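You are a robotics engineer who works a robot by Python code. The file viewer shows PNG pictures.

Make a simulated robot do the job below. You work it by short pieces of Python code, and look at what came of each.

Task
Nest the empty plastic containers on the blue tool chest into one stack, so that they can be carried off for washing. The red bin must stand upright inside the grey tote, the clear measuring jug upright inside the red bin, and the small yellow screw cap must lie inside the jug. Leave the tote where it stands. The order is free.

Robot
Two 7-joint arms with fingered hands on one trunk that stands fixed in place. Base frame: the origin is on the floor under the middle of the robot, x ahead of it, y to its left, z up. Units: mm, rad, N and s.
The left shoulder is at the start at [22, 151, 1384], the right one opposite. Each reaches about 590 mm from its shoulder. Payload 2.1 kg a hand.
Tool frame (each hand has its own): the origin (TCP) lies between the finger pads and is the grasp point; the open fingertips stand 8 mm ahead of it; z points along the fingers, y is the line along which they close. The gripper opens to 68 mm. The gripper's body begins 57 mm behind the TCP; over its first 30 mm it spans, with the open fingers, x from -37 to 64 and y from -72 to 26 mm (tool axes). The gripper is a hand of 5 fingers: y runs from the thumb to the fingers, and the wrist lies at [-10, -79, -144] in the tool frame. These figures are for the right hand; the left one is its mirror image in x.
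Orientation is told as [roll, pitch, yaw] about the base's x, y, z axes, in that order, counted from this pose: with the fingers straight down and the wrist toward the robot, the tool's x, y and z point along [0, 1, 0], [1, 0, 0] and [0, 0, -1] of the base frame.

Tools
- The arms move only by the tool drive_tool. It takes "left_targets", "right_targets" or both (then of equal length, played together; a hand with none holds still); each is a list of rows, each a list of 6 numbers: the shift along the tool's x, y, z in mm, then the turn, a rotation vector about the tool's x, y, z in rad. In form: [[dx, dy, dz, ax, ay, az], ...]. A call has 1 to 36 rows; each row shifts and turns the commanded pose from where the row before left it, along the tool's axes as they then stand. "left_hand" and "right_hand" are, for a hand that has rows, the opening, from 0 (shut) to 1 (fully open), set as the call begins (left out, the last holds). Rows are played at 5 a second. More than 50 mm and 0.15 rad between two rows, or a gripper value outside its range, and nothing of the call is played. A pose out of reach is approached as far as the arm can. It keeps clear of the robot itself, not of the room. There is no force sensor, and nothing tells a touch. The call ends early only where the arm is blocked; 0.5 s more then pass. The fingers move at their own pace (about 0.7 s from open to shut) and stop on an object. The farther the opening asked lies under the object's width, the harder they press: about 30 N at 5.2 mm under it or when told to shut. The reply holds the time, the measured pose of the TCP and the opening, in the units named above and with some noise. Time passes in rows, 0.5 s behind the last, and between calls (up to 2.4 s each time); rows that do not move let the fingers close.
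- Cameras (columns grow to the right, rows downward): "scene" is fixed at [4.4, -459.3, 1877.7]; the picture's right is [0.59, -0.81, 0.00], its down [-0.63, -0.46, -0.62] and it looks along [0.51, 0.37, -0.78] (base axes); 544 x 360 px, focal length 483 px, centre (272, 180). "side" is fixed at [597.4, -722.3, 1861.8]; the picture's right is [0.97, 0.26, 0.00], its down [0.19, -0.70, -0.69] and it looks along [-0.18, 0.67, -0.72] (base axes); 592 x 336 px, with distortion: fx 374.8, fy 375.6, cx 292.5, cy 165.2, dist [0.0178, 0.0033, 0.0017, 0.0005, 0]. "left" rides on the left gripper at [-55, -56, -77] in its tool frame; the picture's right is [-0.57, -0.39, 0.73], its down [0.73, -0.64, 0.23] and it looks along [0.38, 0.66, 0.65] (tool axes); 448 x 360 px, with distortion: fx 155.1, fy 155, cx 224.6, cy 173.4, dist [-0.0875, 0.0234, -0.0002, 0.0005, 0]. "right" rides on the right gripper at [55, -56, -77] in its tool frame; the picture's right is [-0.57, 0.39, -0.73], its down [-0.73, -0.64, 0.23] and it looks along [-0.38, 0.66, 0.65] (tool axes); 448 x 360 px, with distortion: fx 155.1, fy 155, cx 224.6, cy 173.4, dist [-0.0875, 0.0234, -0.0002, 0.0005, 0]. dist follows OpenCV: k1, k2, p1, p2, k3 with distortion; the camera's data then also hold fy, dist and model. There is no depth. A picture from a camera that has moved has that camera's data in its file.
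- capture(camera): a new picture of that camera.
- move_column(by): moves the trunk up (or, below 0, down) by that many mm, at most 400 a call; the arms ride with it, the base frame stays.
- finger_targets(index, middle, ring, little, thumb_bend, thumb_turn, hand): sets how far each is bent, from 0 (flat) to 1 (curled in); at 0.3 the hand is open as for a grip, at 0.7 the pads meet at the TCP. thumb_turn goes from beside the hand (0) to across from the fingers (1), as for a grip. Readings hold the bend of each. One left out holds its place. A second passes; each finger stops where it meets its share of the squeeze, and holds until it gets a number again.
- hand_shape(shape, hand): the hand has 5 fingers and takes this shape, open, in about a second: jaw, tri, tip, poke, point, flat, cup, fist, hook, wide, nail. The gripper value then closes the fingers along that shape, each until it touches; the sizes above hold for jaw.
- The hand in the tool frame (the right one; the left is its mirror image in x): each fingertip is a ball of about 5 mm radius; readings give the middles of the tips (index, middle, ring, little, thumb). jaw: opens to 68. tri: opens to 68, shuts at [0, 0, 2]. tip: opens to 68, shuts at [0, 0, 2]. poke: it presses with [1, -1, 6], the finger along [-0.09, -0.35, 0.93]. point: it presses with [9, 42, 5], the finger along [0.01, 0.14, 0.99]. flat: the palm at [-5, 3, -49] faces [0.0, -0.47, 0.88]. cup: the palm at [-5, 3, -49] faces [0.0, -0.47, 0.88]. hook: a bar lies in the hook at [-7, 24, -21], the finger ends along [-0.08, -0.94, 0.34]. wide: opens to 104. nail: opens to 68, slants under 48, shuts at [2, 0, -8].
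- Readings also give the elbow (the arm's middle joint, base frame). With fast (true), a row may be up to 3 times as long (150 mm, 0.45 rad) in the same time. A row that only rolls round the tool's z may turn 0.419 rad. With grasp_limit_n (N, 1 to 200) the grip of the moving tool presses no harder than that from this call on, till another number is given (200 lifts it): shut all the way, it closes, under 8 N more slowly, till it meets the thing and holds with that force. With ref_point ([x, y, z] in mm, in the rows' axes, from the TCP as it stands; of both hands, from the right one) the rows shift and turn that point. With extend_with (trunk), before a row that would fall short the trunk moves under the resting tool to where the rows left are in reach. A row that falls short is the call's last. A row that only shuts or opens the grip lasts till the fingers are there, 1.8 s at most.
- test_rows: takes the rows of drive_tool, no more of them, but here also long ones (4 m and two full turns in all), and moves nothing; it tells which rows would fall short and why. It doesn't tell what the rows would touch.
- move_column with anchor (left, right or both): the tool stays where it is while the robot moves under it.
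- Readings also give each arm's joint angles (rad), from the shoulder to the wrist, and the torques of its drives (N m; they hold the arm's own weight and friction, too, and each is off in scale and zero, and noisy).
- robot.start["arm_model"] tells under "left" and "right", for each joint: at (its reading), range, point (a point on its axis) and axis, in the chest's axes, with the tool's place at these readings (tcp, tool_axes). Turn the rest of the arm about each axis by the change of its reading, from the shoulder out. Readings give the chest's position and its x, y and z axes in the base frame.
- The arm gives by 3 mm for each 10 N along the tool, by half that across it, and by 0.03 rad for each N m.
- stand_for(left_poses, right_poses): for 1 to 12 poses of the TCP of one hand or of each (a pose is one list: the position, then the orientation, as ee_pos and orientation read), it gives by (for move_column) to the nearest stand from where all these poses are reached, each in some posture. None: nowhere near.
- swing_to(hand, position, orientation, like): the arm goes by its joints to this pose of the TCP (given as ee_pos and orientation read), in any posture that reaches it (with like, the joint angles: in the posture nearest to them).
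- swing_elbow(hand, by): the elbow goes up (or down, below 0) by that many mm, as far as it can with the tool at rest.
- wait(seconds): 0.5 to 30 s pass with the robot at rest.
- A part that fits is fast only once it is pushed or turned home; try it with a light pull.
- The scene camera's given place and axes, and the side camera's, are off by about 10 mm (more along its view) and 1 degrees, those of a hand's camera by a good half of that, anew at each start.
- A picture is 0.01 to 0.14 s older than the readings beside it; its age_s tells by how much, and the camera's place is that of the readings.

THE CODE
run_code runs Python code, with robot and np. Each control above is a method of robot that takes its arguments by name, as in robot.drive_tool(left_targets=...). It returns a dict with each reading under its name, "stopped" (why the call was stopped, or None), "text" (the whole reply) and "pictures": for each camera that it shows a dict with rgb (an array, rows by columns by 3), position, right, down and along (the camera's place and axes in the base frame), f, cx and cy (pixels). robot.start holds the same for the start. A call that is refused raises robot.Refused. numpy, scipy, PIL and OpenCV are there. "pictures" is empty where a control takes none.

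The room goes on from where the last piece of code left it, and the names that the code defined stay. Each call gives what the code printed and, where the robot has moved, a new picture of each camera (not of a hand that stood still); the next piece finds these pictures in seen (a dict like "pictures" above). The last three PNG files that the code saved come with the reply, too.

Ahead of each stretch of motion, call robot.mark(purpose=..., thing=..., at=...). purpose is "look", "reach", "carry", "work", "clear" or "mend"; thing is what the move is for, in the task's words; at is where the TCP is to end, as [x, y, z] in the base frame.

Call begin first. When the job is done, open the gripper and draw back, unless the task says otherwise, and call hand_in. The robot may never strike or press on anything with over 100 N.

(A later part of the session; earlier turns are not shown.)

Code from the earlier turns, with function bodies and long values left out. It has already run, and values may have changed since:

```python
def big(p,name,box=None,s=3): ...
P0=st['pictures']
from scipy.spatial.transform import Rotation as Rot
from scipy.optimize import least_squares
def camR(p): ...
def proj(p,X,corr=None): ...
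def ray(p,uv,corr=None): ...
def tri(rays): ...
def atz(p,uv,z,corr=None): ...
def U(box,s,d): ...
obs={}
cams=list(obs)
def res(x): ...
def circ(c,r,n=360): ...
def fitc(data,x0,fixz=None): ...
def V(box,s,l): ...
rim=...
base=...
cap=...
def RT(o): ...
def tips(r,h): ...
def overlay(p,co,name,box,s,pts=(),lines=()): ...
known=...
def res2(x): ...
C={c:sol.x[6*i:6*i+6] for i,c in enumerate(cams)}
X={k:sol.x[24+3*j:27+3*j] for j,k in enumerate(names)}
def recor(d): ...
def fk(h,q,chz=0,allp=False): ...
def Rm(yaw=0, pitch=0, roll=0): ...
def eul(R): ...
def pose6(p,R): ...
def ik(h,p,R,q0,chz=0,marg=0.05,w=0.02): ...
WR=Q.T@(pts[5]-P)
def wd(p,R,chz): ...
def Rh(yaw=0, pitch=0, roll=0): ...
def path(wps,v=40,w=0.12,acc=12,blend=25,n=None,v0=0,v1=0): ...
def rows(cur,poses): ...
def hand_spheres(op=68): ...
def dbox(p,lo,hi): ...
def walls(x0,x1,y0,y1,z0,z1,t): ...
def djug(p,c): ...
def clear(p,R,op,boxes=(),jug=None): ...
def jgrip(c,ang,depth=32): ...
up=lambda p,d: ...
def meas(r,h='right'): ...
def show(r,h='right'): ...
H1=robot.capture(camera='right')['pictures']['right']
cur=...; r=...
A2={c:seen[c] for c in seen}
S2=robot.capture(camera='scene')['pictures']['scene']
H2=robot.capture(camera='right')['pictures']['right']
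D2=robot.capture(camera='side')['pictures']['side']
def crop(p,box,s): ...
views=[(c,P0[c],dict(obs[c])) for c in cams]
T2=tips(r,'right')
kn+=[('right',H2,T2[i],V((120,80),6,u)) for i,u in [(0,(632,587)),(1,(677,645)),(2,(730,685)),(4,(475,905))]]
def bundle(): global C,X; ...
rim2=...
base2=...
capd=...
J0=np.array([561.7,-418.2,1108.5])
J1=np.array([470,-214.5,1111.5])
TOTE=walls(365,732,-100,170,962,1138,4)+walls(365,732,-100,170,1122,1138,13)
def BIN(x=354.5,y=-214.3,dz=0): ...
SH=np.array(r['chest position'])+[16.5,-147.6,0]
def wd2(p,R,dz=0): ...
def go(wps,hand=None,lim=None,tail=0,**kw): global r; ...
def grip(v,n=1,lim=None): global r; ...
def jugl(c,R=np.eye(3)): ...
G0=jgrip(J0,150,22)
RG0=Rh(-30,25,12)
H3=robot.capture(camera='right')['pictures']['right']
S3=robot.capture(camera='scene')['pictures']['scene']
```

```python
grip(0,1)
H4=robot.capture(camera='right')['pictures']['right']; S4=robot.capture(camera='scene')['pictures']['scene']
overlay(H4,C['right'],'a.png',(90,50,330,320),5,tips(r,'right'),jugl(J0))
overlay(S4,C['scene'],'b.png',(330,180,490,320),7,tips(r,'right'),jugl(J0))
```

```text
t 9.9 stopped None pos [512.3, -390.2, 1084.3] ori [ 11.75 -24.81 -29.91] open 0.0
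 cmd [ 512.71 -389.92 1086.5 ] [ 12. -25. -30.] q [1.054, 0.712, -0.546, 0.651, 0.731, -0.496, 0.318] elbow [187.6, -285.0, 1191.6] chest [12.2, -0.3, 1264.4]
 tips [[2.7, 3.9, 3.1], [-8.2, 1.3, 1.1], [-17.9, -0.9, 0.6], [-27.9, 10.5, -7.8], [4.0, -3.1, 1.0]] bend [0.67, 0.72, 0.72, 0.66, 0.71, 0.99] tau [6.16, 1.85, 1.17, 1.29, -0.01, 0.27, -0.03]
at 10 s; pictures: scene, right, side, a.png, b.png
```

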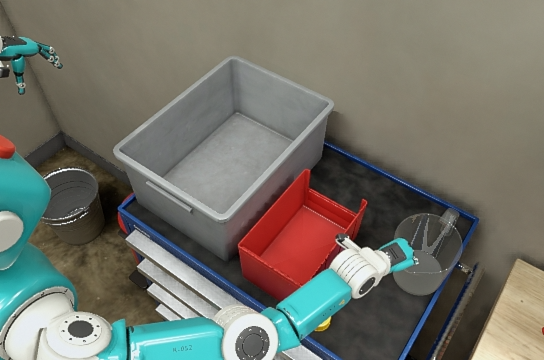

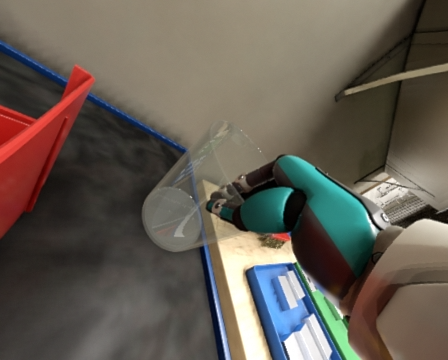

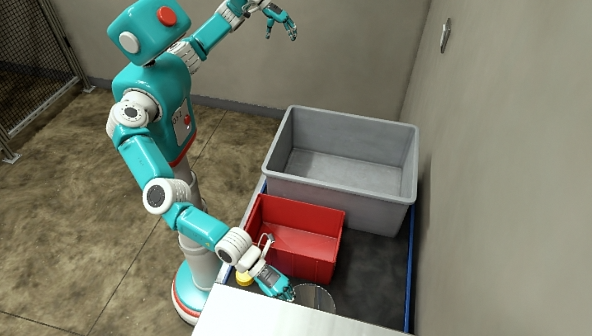

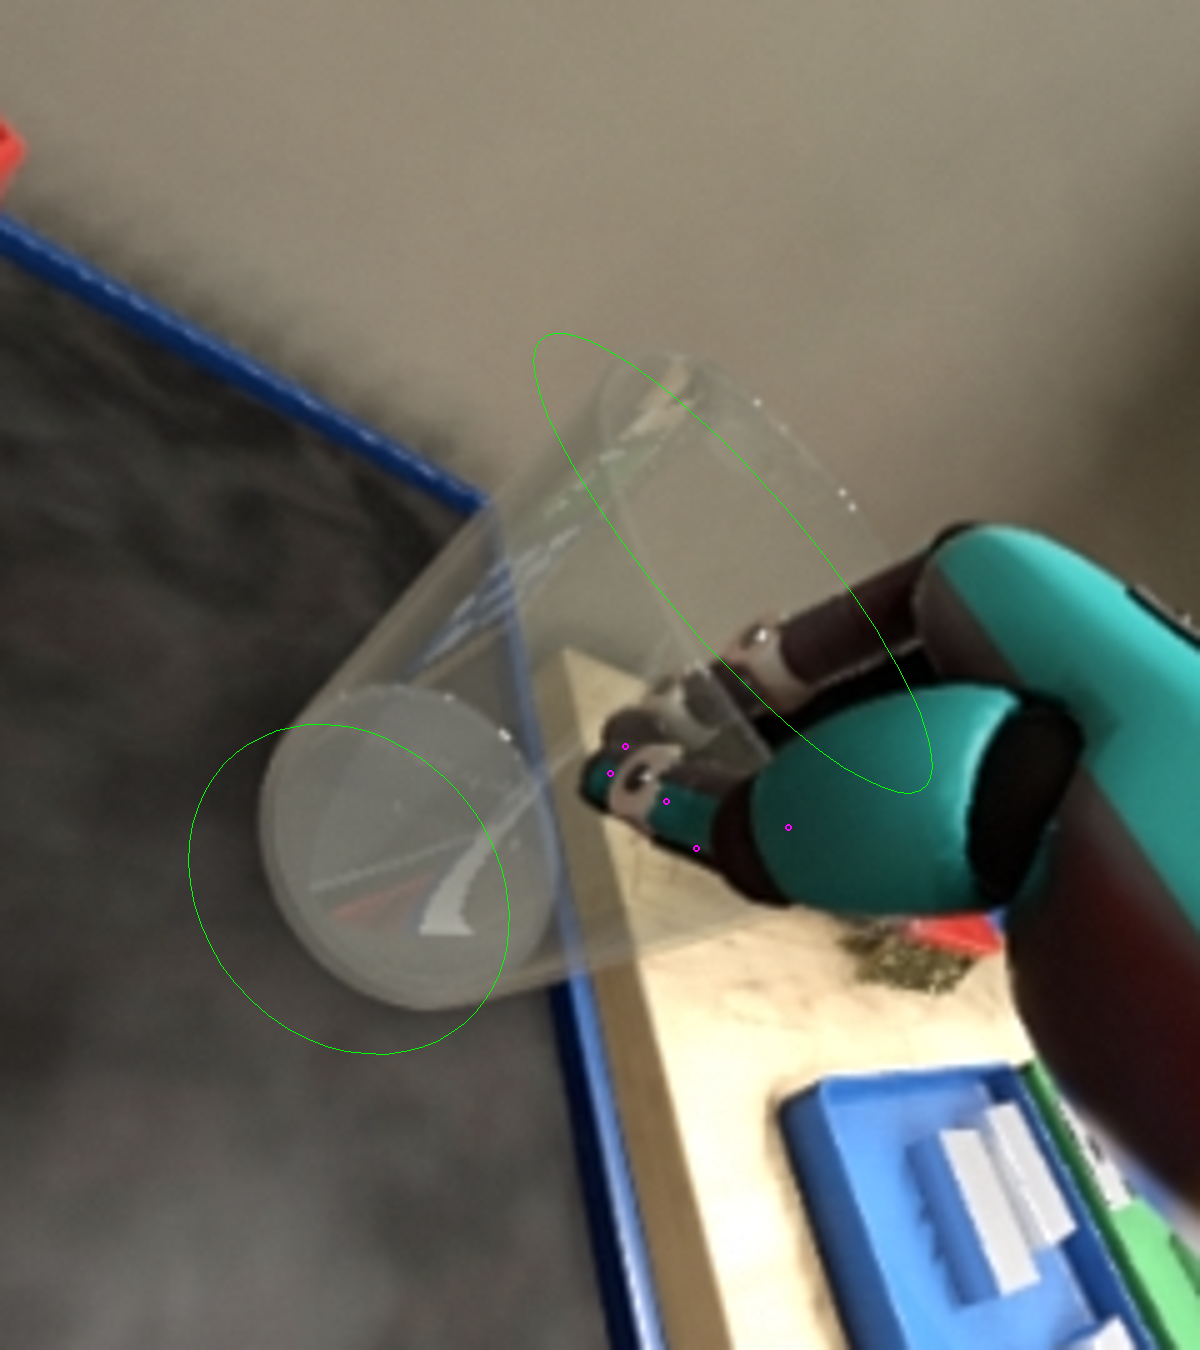

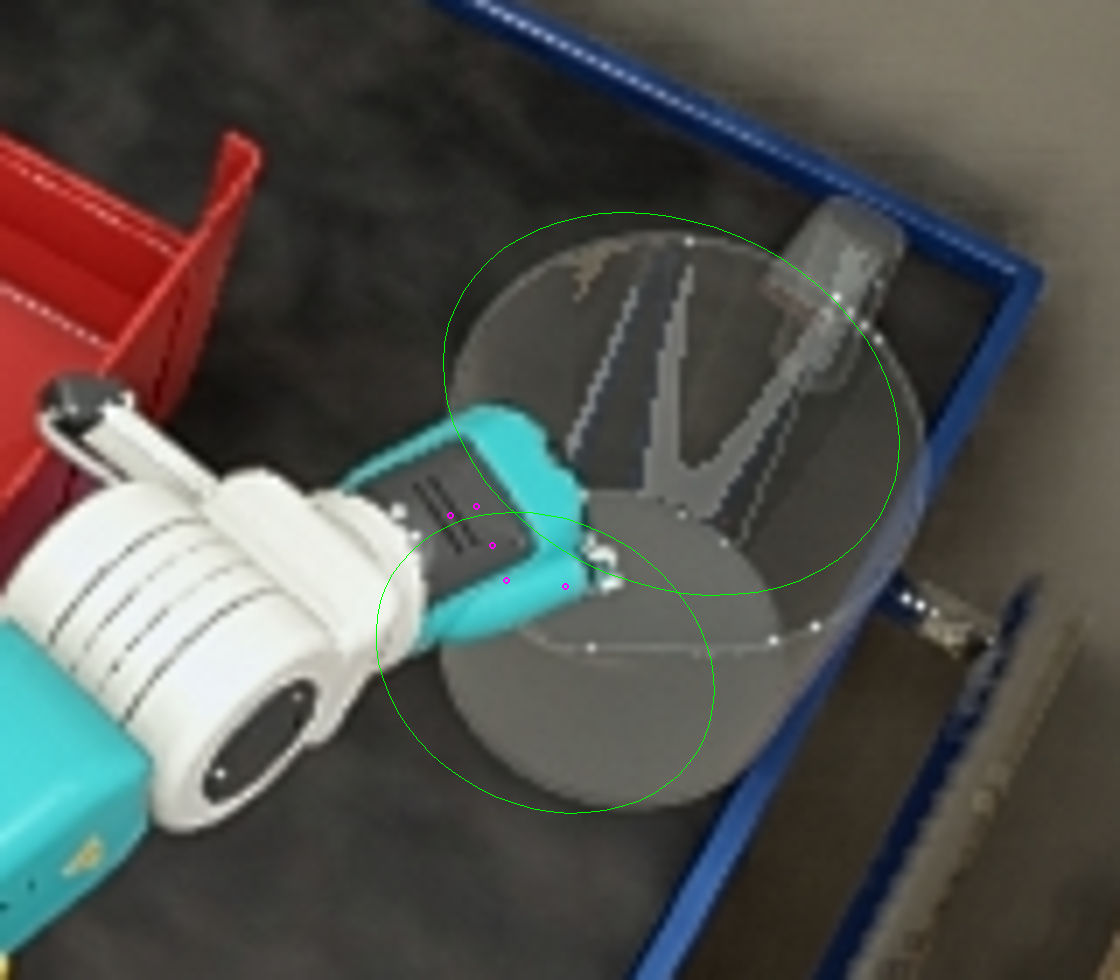

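```python
def fitjug(rimd,based,c0,rv0=(0,0)):
    def f(x):
        R=Rot.from_rotvec([x[3],x[4],0]).as_matrix(); out=[]
        for data,z,rad in((rimd,0,59.2),(based,-144,49.5)):
            for p,co,pts in data:
                q=proj(p,circ([0,0,z],rad,2000)@R.T+x[:3],co)
                out+=[np.min(np.linalg.norm(q-u,axis=1)) for u in pts]
        return np.array(out)
    s=least_squares(lambda y:f(y*np.array([1,1,1,.01,.01])+np.r_[c0,rv0]-np.array([100,100,100,1,1])),np.full(5,100.),diff_step=2e-3,loss='soft_l1')
    x=s.x*np.array([1,1,1,.01,.01])+np.r_[c0,rv0]-np.array([100,100,100,1,1])
    print('rim centre',x[:3],'tilt xy deg',np.degrees(x[3:]),'rms',np.sqrt(np.mean(s.fun**2)))
    return x[:3],Rot.from_rotvec([x[3],x[4],0]).as_matrix()
cj,Rj=fitjug([(S4,C['scene'],V((330,180),7,[(455,385),(530,275),(690,235),(835,296),(878,340),(925,450),(905,545)])),(H4,C['right'],V((90,50),5,[(598,400),(640,355),(757,402),(843,492),(615,510),(680,625)]))],
 [(S4,C['scene'],V((330,180),7,[(441,660),(500,760),(640,808),(600,490),(723,543),(780,640)])),(H4,C['right'],V((90,50),5,[(260,820),(300,730),(385,685),(505,735),(558,870),(430,1008),(320,955)]))],J0+[5,-10,0])
print('base centre',cj+Rj@[0,0,-144])
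o,v=ray(S4,V((330,180),7,(872,215)),C['scene']); n_=Rj[:,2]; hp=o+v*((cj-13*n_-o)@n_)/(v@n_); hl=Rj.T@(hp-cj); print('handle',hl,np.degrees(np.arctan2(hl[1],hl[0])))
overlay(H4,C['right'],'a.png',(90,50,330,320),4,tips(r,'right'),jugl(cj,Rj))
overlay(S4,C['scene'],'b.png',(330,180,490,320),6,tips(r,'right'),jugl(cj,Rj))
```

```text
rim centre [ 549.06 -426.48 1114.2 ] tilt xy deg [-2.66 -9.22] rms 0.5726130215459644
base centre [ 572.12 -433.13  972.22]
handle [ 91.78 -12.23 -13.  ] -7.591481257690427
at 10 s; pictures: a.png, b.png
```

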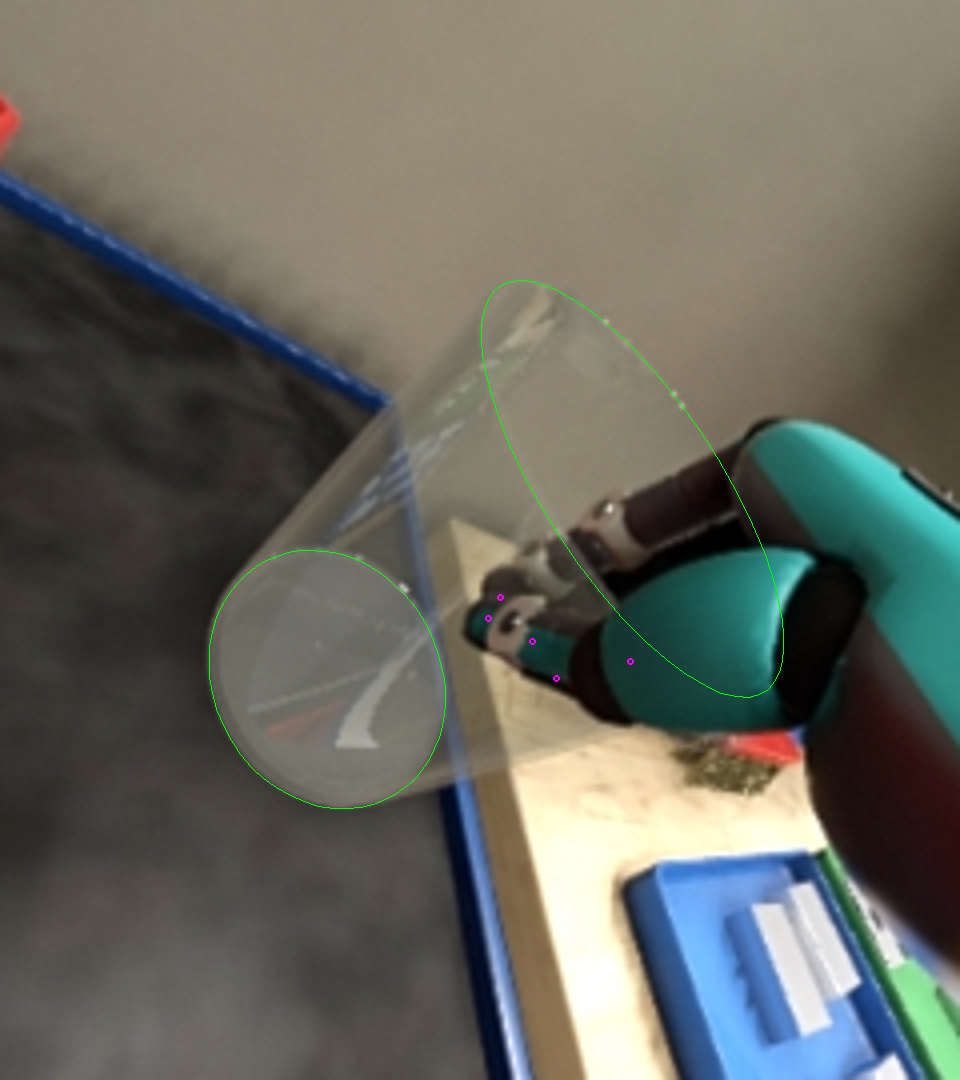

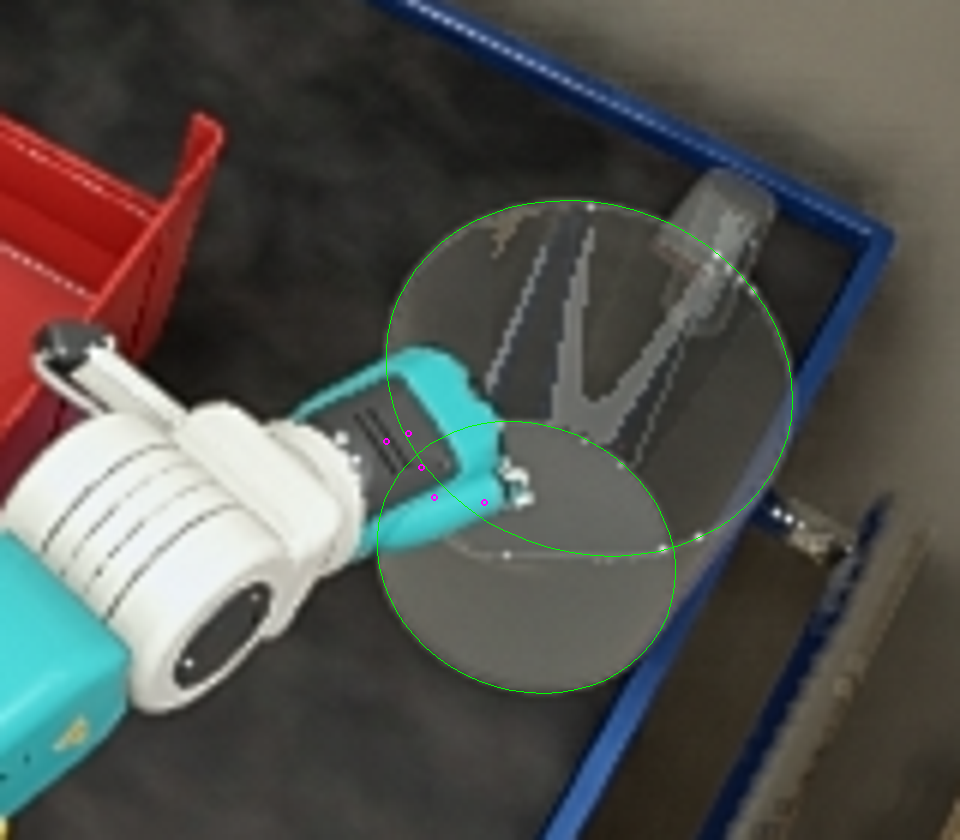

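```python
pm,Rmz=meas(r)
Rjw=Rj@Rot.from_euler('z',-7.6,degrees=True).as_matrix()
jt=Rmz.T@(cj-pm); jR=Rmz.T@Rjw
def hand_for(c,yaw):
    R=Rot.from_euler('z',yaw,degrees=True).as_matrix()@jR.T; return np.array(c,float)-R@jt,R
pS,RS=hand_for(J1,12); print(pS,np.degrees(eul(RS)),clear(pS,RS,30,TOTE+BIN()))
robot.mark(purpose='carry',thing='clear measuring jug',at=[float(a) for a in pS])
go([hand_for([535,-412,1170],-5),hand_for([495,-372,1262],2),hand_for([470,-214.5,1260],12)],v=36,acc=9,blend=45)
H5=robot.capture(camera='right')['pictures']['right']; S5=robot.capture(camera='scene')['pictures']['scene']; D5=robot.capture(camera='side')['pictures']['side']
pm,Rmz=meas(r); cj=pm+Rmz@jt; Rj=Rmz@jR
overlay(H5,C['right'],'a.png',(60,40,330,320),4,(),jugl(cj,Rj))
overlay(S5,C['scene'],'b.png',(220,100,400,300),6,(),jugl(cj,Rj))
overlay(D5,C['side'],'c.png',(210,120,380,300),6,(),jugl(cj,Rj))
```

```text
[ 418.86 -192.92 1089.58] [  9.38 -15.48  -9.49] {'finger': 43, 'thumb': 36, 'palm': 56, 'wriststack': 54, 'wrist': 80, 'camera': 15, 'stalk': 30}
13 rows
t 13.9 stopped None pos [419.8, -192.3, 1236.4] ori [  9.34 -15.36  -9.45] open 0.0
 cmd [ 418.86 -192.92 1238.08] [  9.38 -15.48  -9.49] q [1.203, 0.866, -0.597, 1.883, 0.84, -1.557, 0.817] elbow [177.0, -307.7, 1221.0] chest [11.6, 1.3, 1264.8]
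 tips [[2.3, -11.9, -3.9], [-6.2, -8.9, -3.7], [-16.6, -2.4, -2.1], [-28.1, 6.6, -9.3], [14.4, 20.9, -10.2]] bend [0.78, 0.77, 0.74, 0.7, 0.7, 0.92] tau [4.9, 1.42, 1.95, 0.59, -0.15, 0.21, 0.04]
at 14 s; pictures: scene, right, side, a.png, b.png, c.png
```

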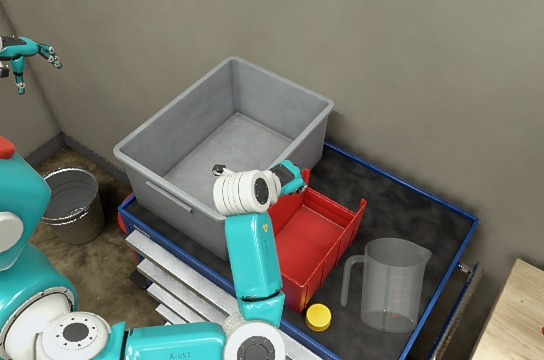

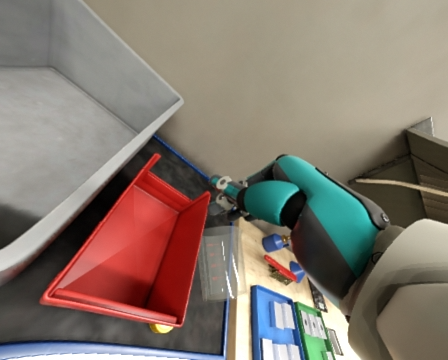

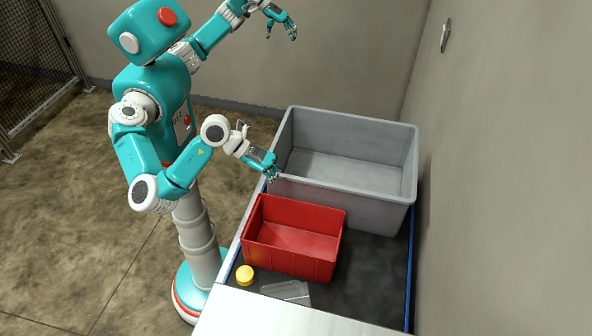

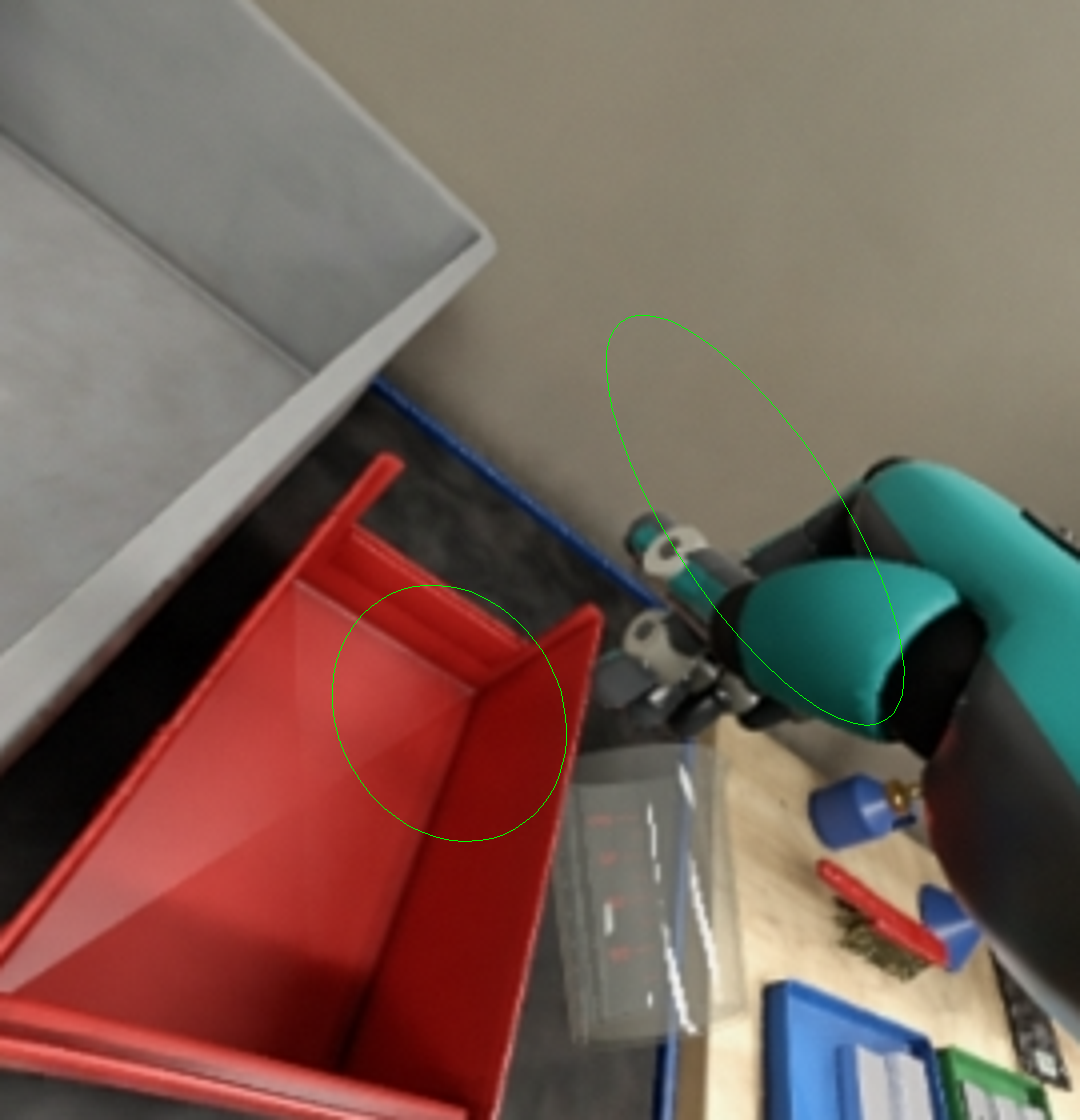

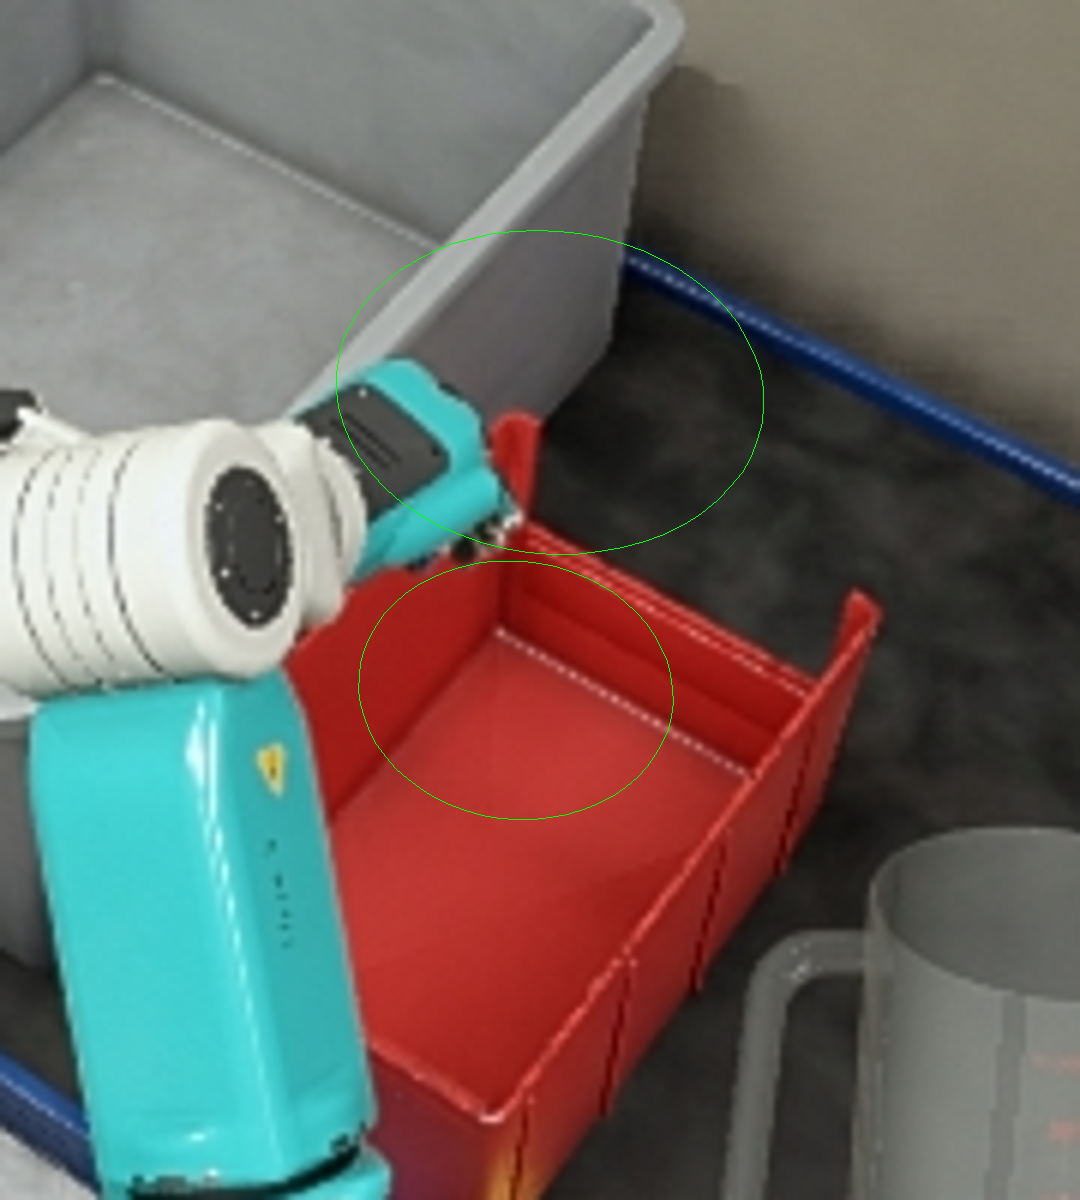

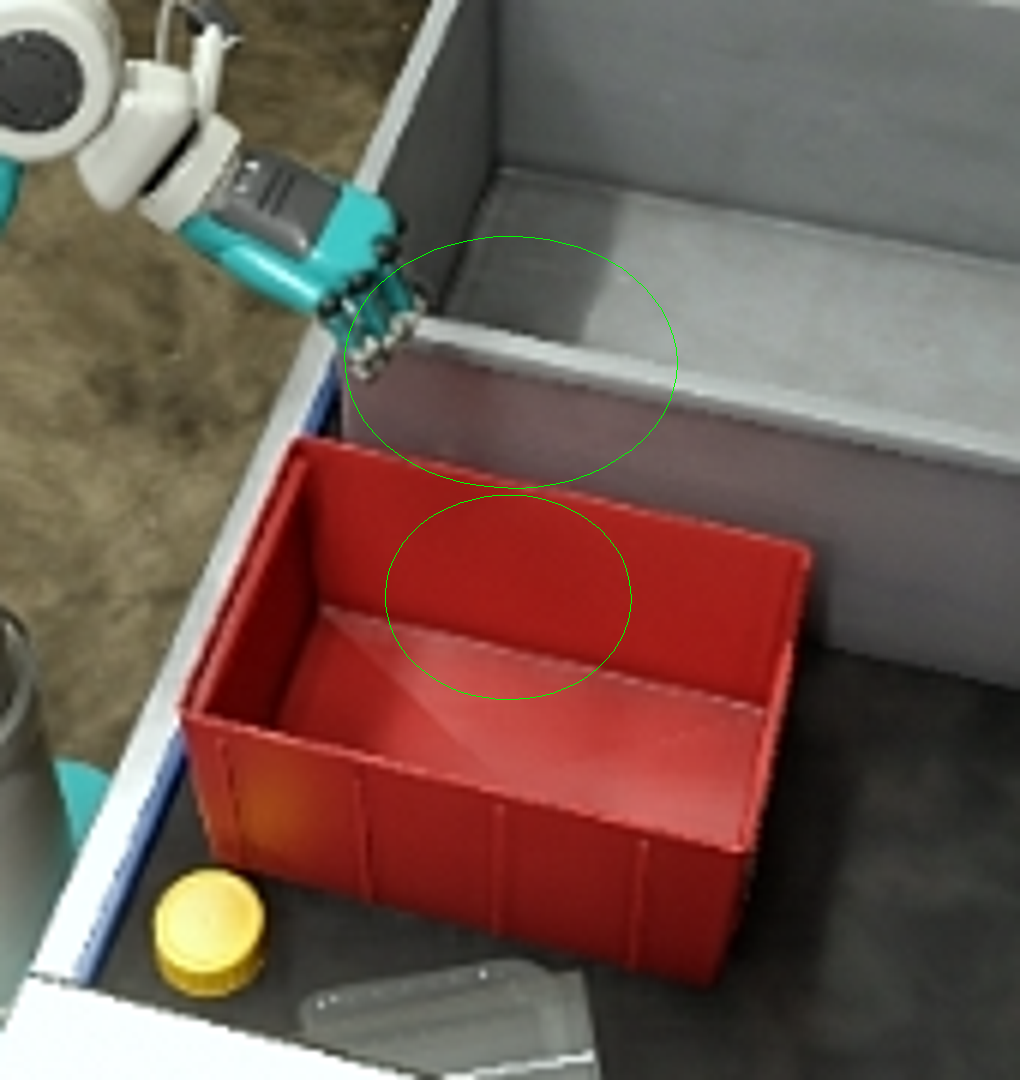

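```python
S5=robot.capture(camera='scene')['pictures']['scene'];H5=robot.capture(camera='right')['pictures']['right'];D5=robot.capture(camera='side')['pictures']['side']
big(S5,'a.png',(290,210,460,360),8)
big(H5,'b.png',(140,150,320,350),6)
big(D5,'c.png',(220,250,340,330),10)
print(r['text'])
```

```text
time: 13.9
left_ee_pos: [307.2, 242.0, 1328.0]
left_orientation: [-0.004, -0.086, -0.001]
left_opening: 67.9
left_shape: jaw
left_bend: [0.3, 0.3, 0.3, 0.3, 0.3, 0.97]
left_fingertips: [[-4.1, 37.8, 1.4], [6.9, 39.1, 3.3], [18.2, 39.6, 0.3], [27.7, 36.3, -13.0], [0.4, -38.4, 1.9]]
left_joint angles: [2.108, 1.218, -1.175, 1.869, 1.55, -1.763, 0.634]
left_joint torques: [3.28, -1.73, 1.29, -0.02, -0.13, 0.16, 0.07]
left_elbow: [106.4, 349.3, 1319.4]
right_ee_pos: [419.8, -192.3, 1236.4]
right_orientation: [0.163, -0.268, -0.165]
right_opening: 0.0
right_shape: jaw
right_bend: [0.78, 0.77, 0.74, 0.7, 0.7, 0.92]
right_fingertips: [[2.3, -11.9, -3.9], [-6.2, -8.9, -3.7], [-16.6, -2.4, -2.1], [-28.1, 6.6, -9.3], [14.4, 20.9, -10.2]]
right_joint angles: [1.203, 0.866, -0.597, 1.883, 0.84, -1.557, 0.817]
right_joint torques: [4.9, 1.42, 1.95, 0.59, -0.15, 0.21, 0.04]
right_elbow: [177.0, -307.7, 1221.0]
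right joints allow a turn about the tool's z of: [2.269, -2.094]
trunk travel left (down, up): [-503.0, 400.0]
chest position: [11.6, 1.3, 1264.8]
chest axes: [[0.9994, 0.0, -0.0356], [0.0, 1.0, -0.0003], [0.0356, 0.0003, 0.9994]]
at 16 s; pictures: a.png, b.png, c.png
```

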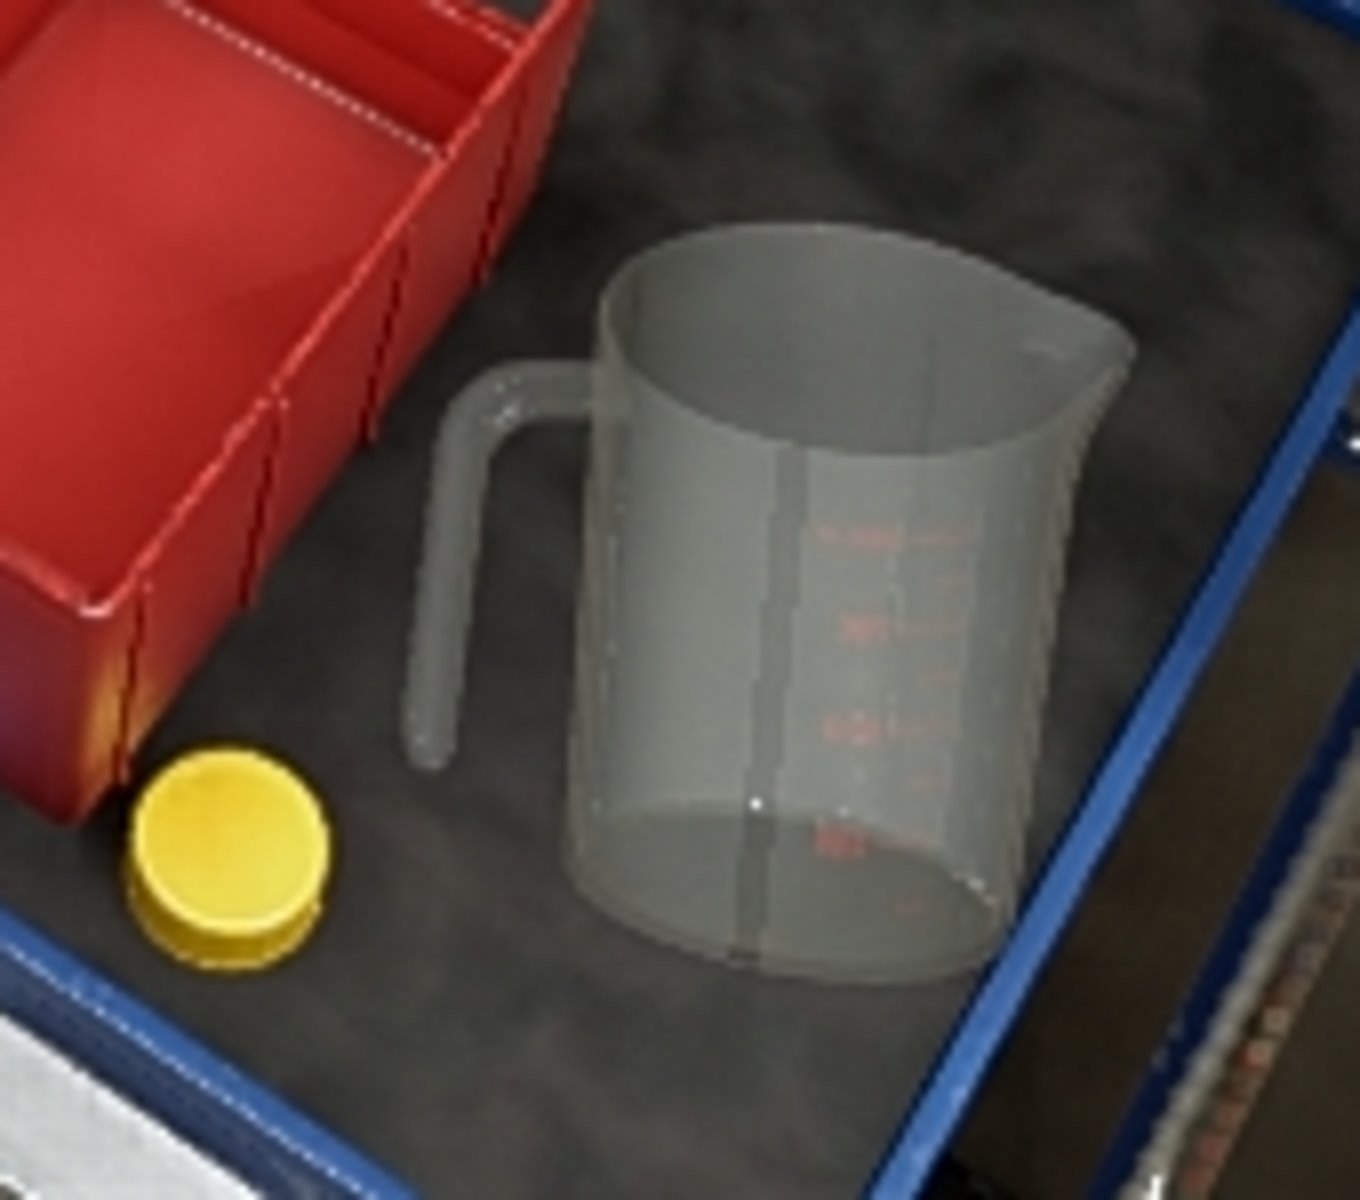

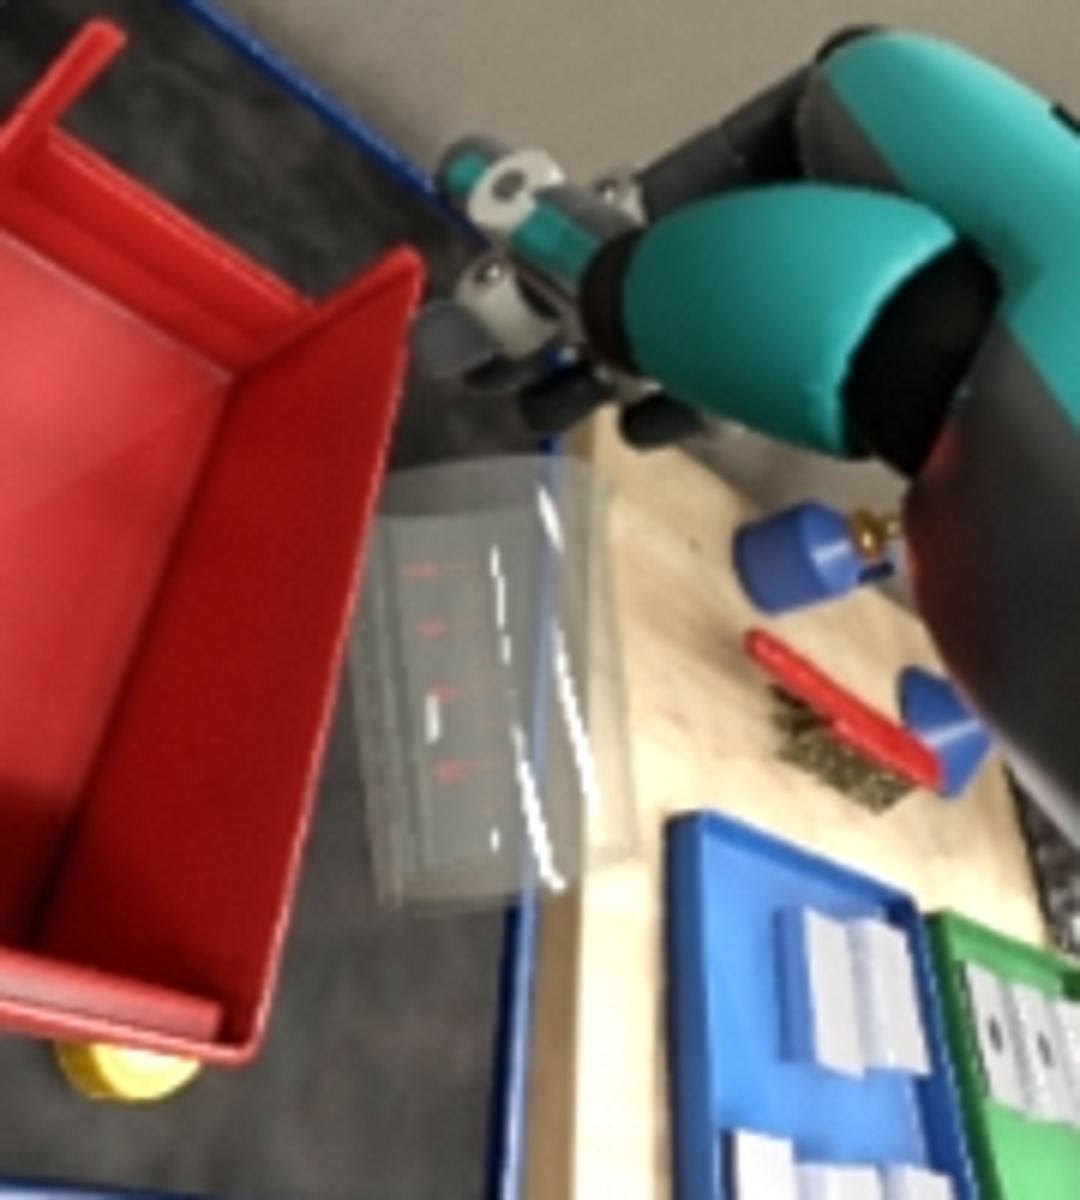

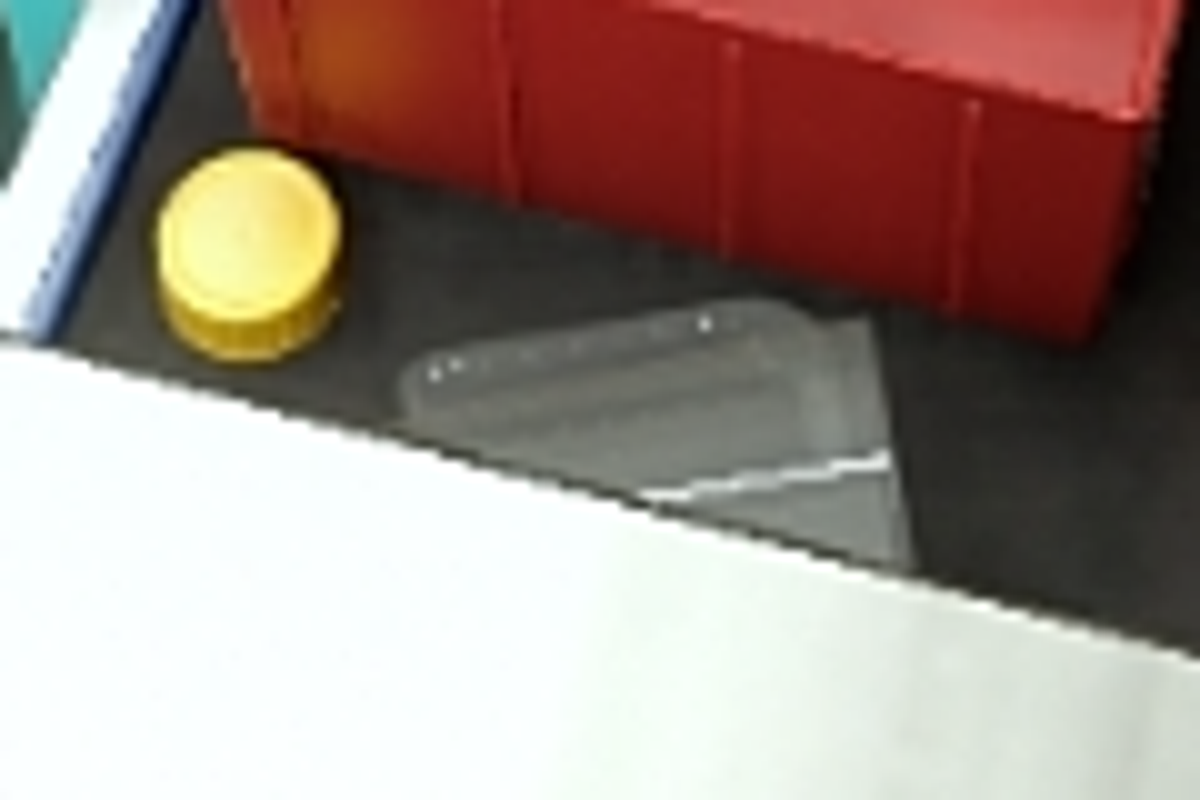

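```python
def fitjug2(rimd,based,c0,Rinit,free=False):
    def un(y): 
        x=(y-100); return c0+x[:3],Rinit@Rot.from_rotvec([x[3]*.01,x[4]*.01,0]).as_matrix()
    def f(y):
        c,R=un(y); out=[]
        for data,z,rad in((rimd,0,59.2),(based,-144,49.5)):
            for p,co,pts in data:
                q=proj(p,circ([0,0,z],rad,2000)@R.T+c,co)
                out+=[np.min(np.linalg.norm(q-u,axis=1)) for u in pts]
        return np.array(out)
    s=least_squares(f,np.full(5,100.),diff_step=2e-3,loss='soft_l1'); c,R=un(s.x)
    print('rim centre',c,'axis',R[:,2],'base',c-144*R[:,2],'rms',np.sqrt(np.mean(s.fun**2)))
    return c,R
a=np.array([np.cos(.45),np.sin(.45),0.06]);a/=np.linalg.norm(a); xh=np.cross([0,0,1],a);xh/=np.linalg.norm(xh)
Ri=np.c_[xh,np.cross(a,xh),a]
cj,Rj=fitjug2([(S5,C['scene'],V((290,210),8,[(600,305),(680,238),(810,224),(640,380),(750,440),(900,457)])),(D5,C['side'],V((220,250),10,[(868,318),(888,455),(912,560)])),(H5,C['right'],V((140,150),6,[(500,455),(410,467)]))],
[(S5,C['scene'],V((290,210),8,[(567,860),(620,925),(740,965),(860,980),(980,960),(755,803),(650,808),(845,812),(975,883)])),(H5,C['right'],V((140,150),6,[(480,910),(420,905)]))],np.array([520,-390,1022.]),Ri)
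hend=tri([ray(S5,V((290,210),8,(428,750)),C['scene']),ray(D5,V((220,250),10,(425,385)),C['side'])])
print('handle end',hend,Rj.T@(hend-cj))
o,v=ray(S5,V((290,210),8,(1135,350)),C['scene']); sp=o+v*((cj-o)@Rj[:,2])/(v@Rj[:,2]); sl=Rj.T@(sp-cj); print('spout',sp,sl,np.degrees(np.arctan2(-sl[1],-sl[0])))
ang=np.arctan2(*(Rj.T@(hend-cj))[1::-1]); print(np.degrees(ang))
Rj=Rj@Rot.from_euler('z',ang).as_matrix()
for uv in [(428,750),(440,620),(460,450),(500,395),(590,385),(403,740),(455,745),(432,450),(488,455),(550,360),(550,418)]:
    o,v=ray(S5,V((290,210),8,uv),C['scene']); n_=Rj[:,1]; q=o+v*((cj-o)@n_)/(v@n_); print(uv,q,Rj.T@(q-cj))
overlay(S5,C['scene'],'a.png',(290,210,460,360),6,(),jugl(cj,Rj))
overlay(H5,C['right'],'b.png',(140,150,320,350),5,(),jugl(cj,Rj))
```

```text
rim centre [ 552.61 -379.53 1022.67] axis [0.92 0.38 0.06] base [ 419.49 -433.81 1014.35] rms 0.4597008777071346
handle end [ 421.7  -343.1   975.68] [  83.01  -41.01 -110.01]
spout [ 576.02 -441.04 1049.41] [-65.7   27.02   0.  ] -22.35891671674197
-26.29153908306717
(428, 750) [ 420.4  -344.99  976.19] [  91.18    0.   -111.89]
(440, 620) [ 451.75 -329.96  977.17] [ 93.5    0.   -77.19]
(460, 450) [ 495.24 -310.27  979.05] [ 95.52  -0.   -29.44]
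(500, 395) [ 512.67 -311.4   983.7 ] [ 87.02  -0.   -13.49]
(590, 385) [ 522.66 -330.47  994.32] [ 63.17  -0.   -10.83]
(403, 740) [ 420.41 -338.29  973.29] [  98.09    0.   -109.52]
(455, 745) [ 423.97 -350.08  979.24] [  84.43    0.   -110.33]
(432, 450) [ 492.84 -303.82  975.69] [103.18  -0.   -29.43]
(488, 455) [ 496.36 -317.38  982.39] [ 87.71   0.   -30.9 ]
(550, 360) [ 525.87 -317.78  989.6 ] [74.9   0.   -3.36]
(550, 418) [ 510.94 -326.13  989.65] [ 72.57   0.   -20.3 ]
at 16 s; pictures: a.png, b.png
```

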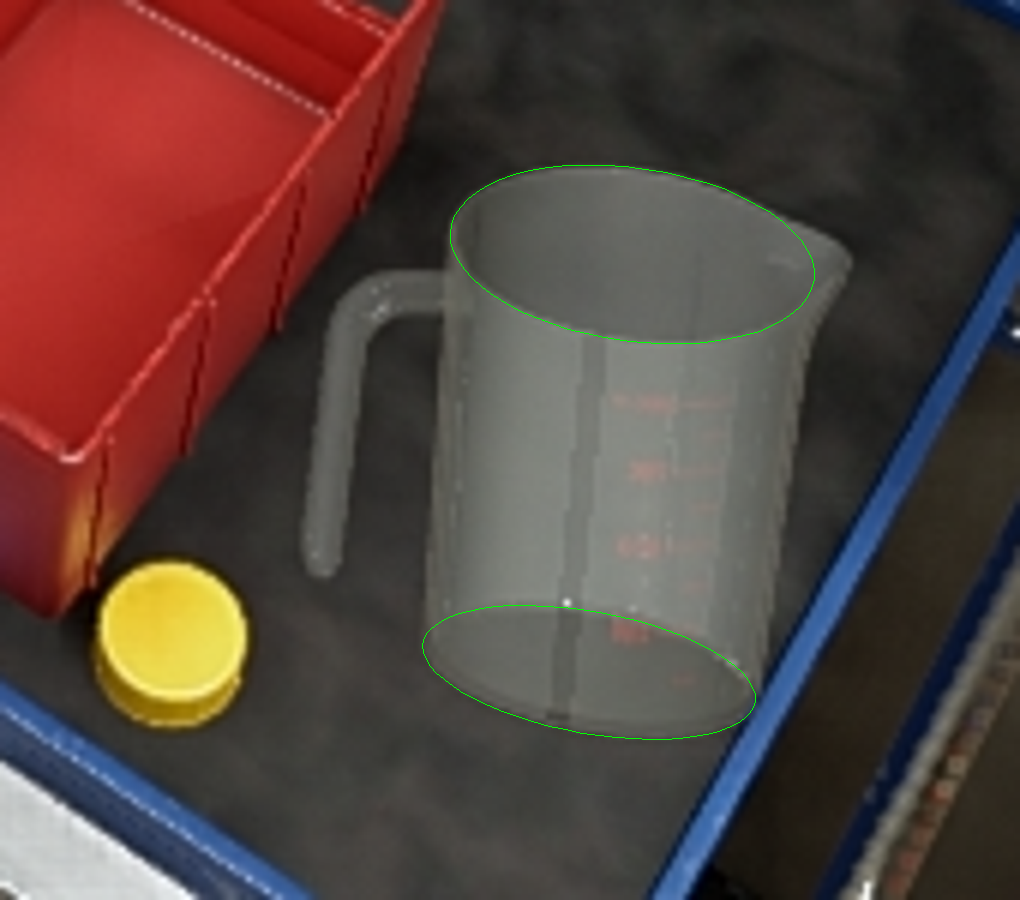

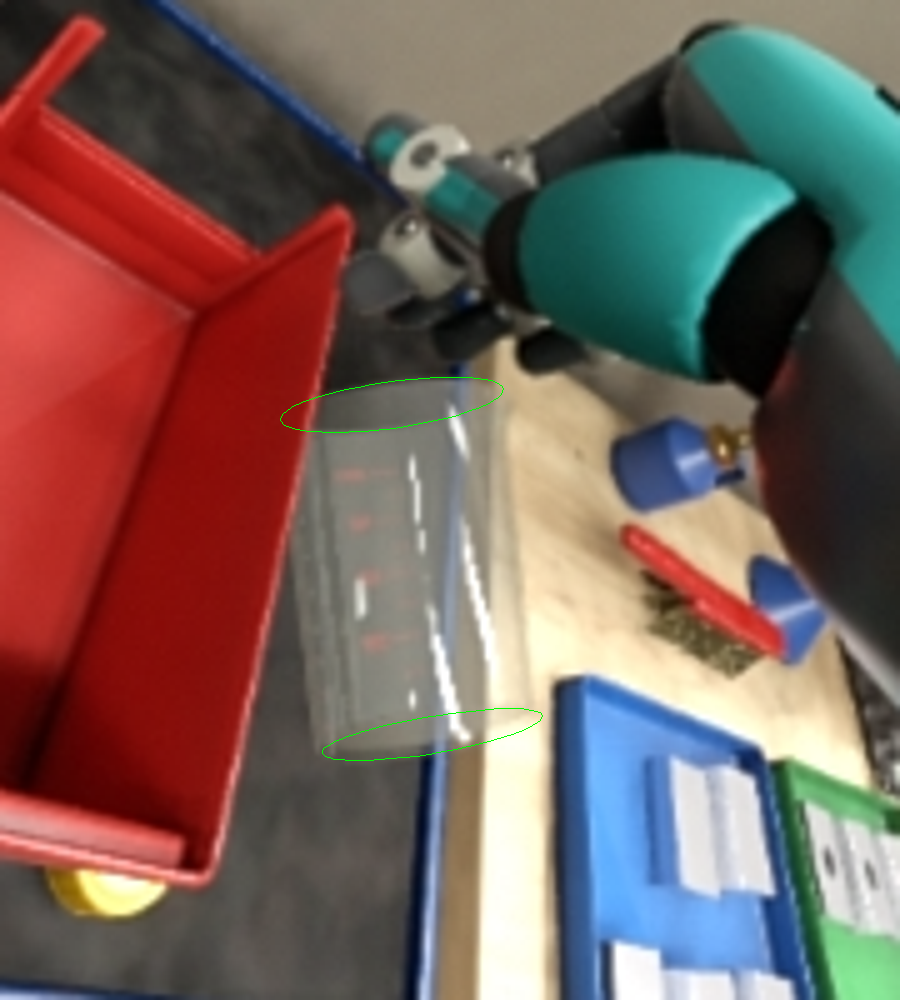

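```python
JL=(cj.copy(),Rj.copy())
big(H5,'a.png',(20,240,220,350),7)
big(S2,'b.png',(228,225,308,305),14)
big(D5,'c.png',(232,185,302,265),14)
for uv in [(42,303),(50,292),(47,295),(176,318),(175,323),(183,326)]:
    print(uv,atz(H5,uv,1087,C['right']))
```

```text
(42, 303) [ 350.29 -139.66 1087.  ]
(50, 292) [ 356.98 -138.87 1087.  ]
(47, 295) [ 355.   -138.58 1087.  ]
(176, 318) [ 358.81 -272.28 1087.  ]
(175, 323) [ 354.05 -272.55 1087.  ]
(183, 326) [ 352.8  -285.21 1087.  ]
at 16 s; pictures: a.png, b.png, c.png
```

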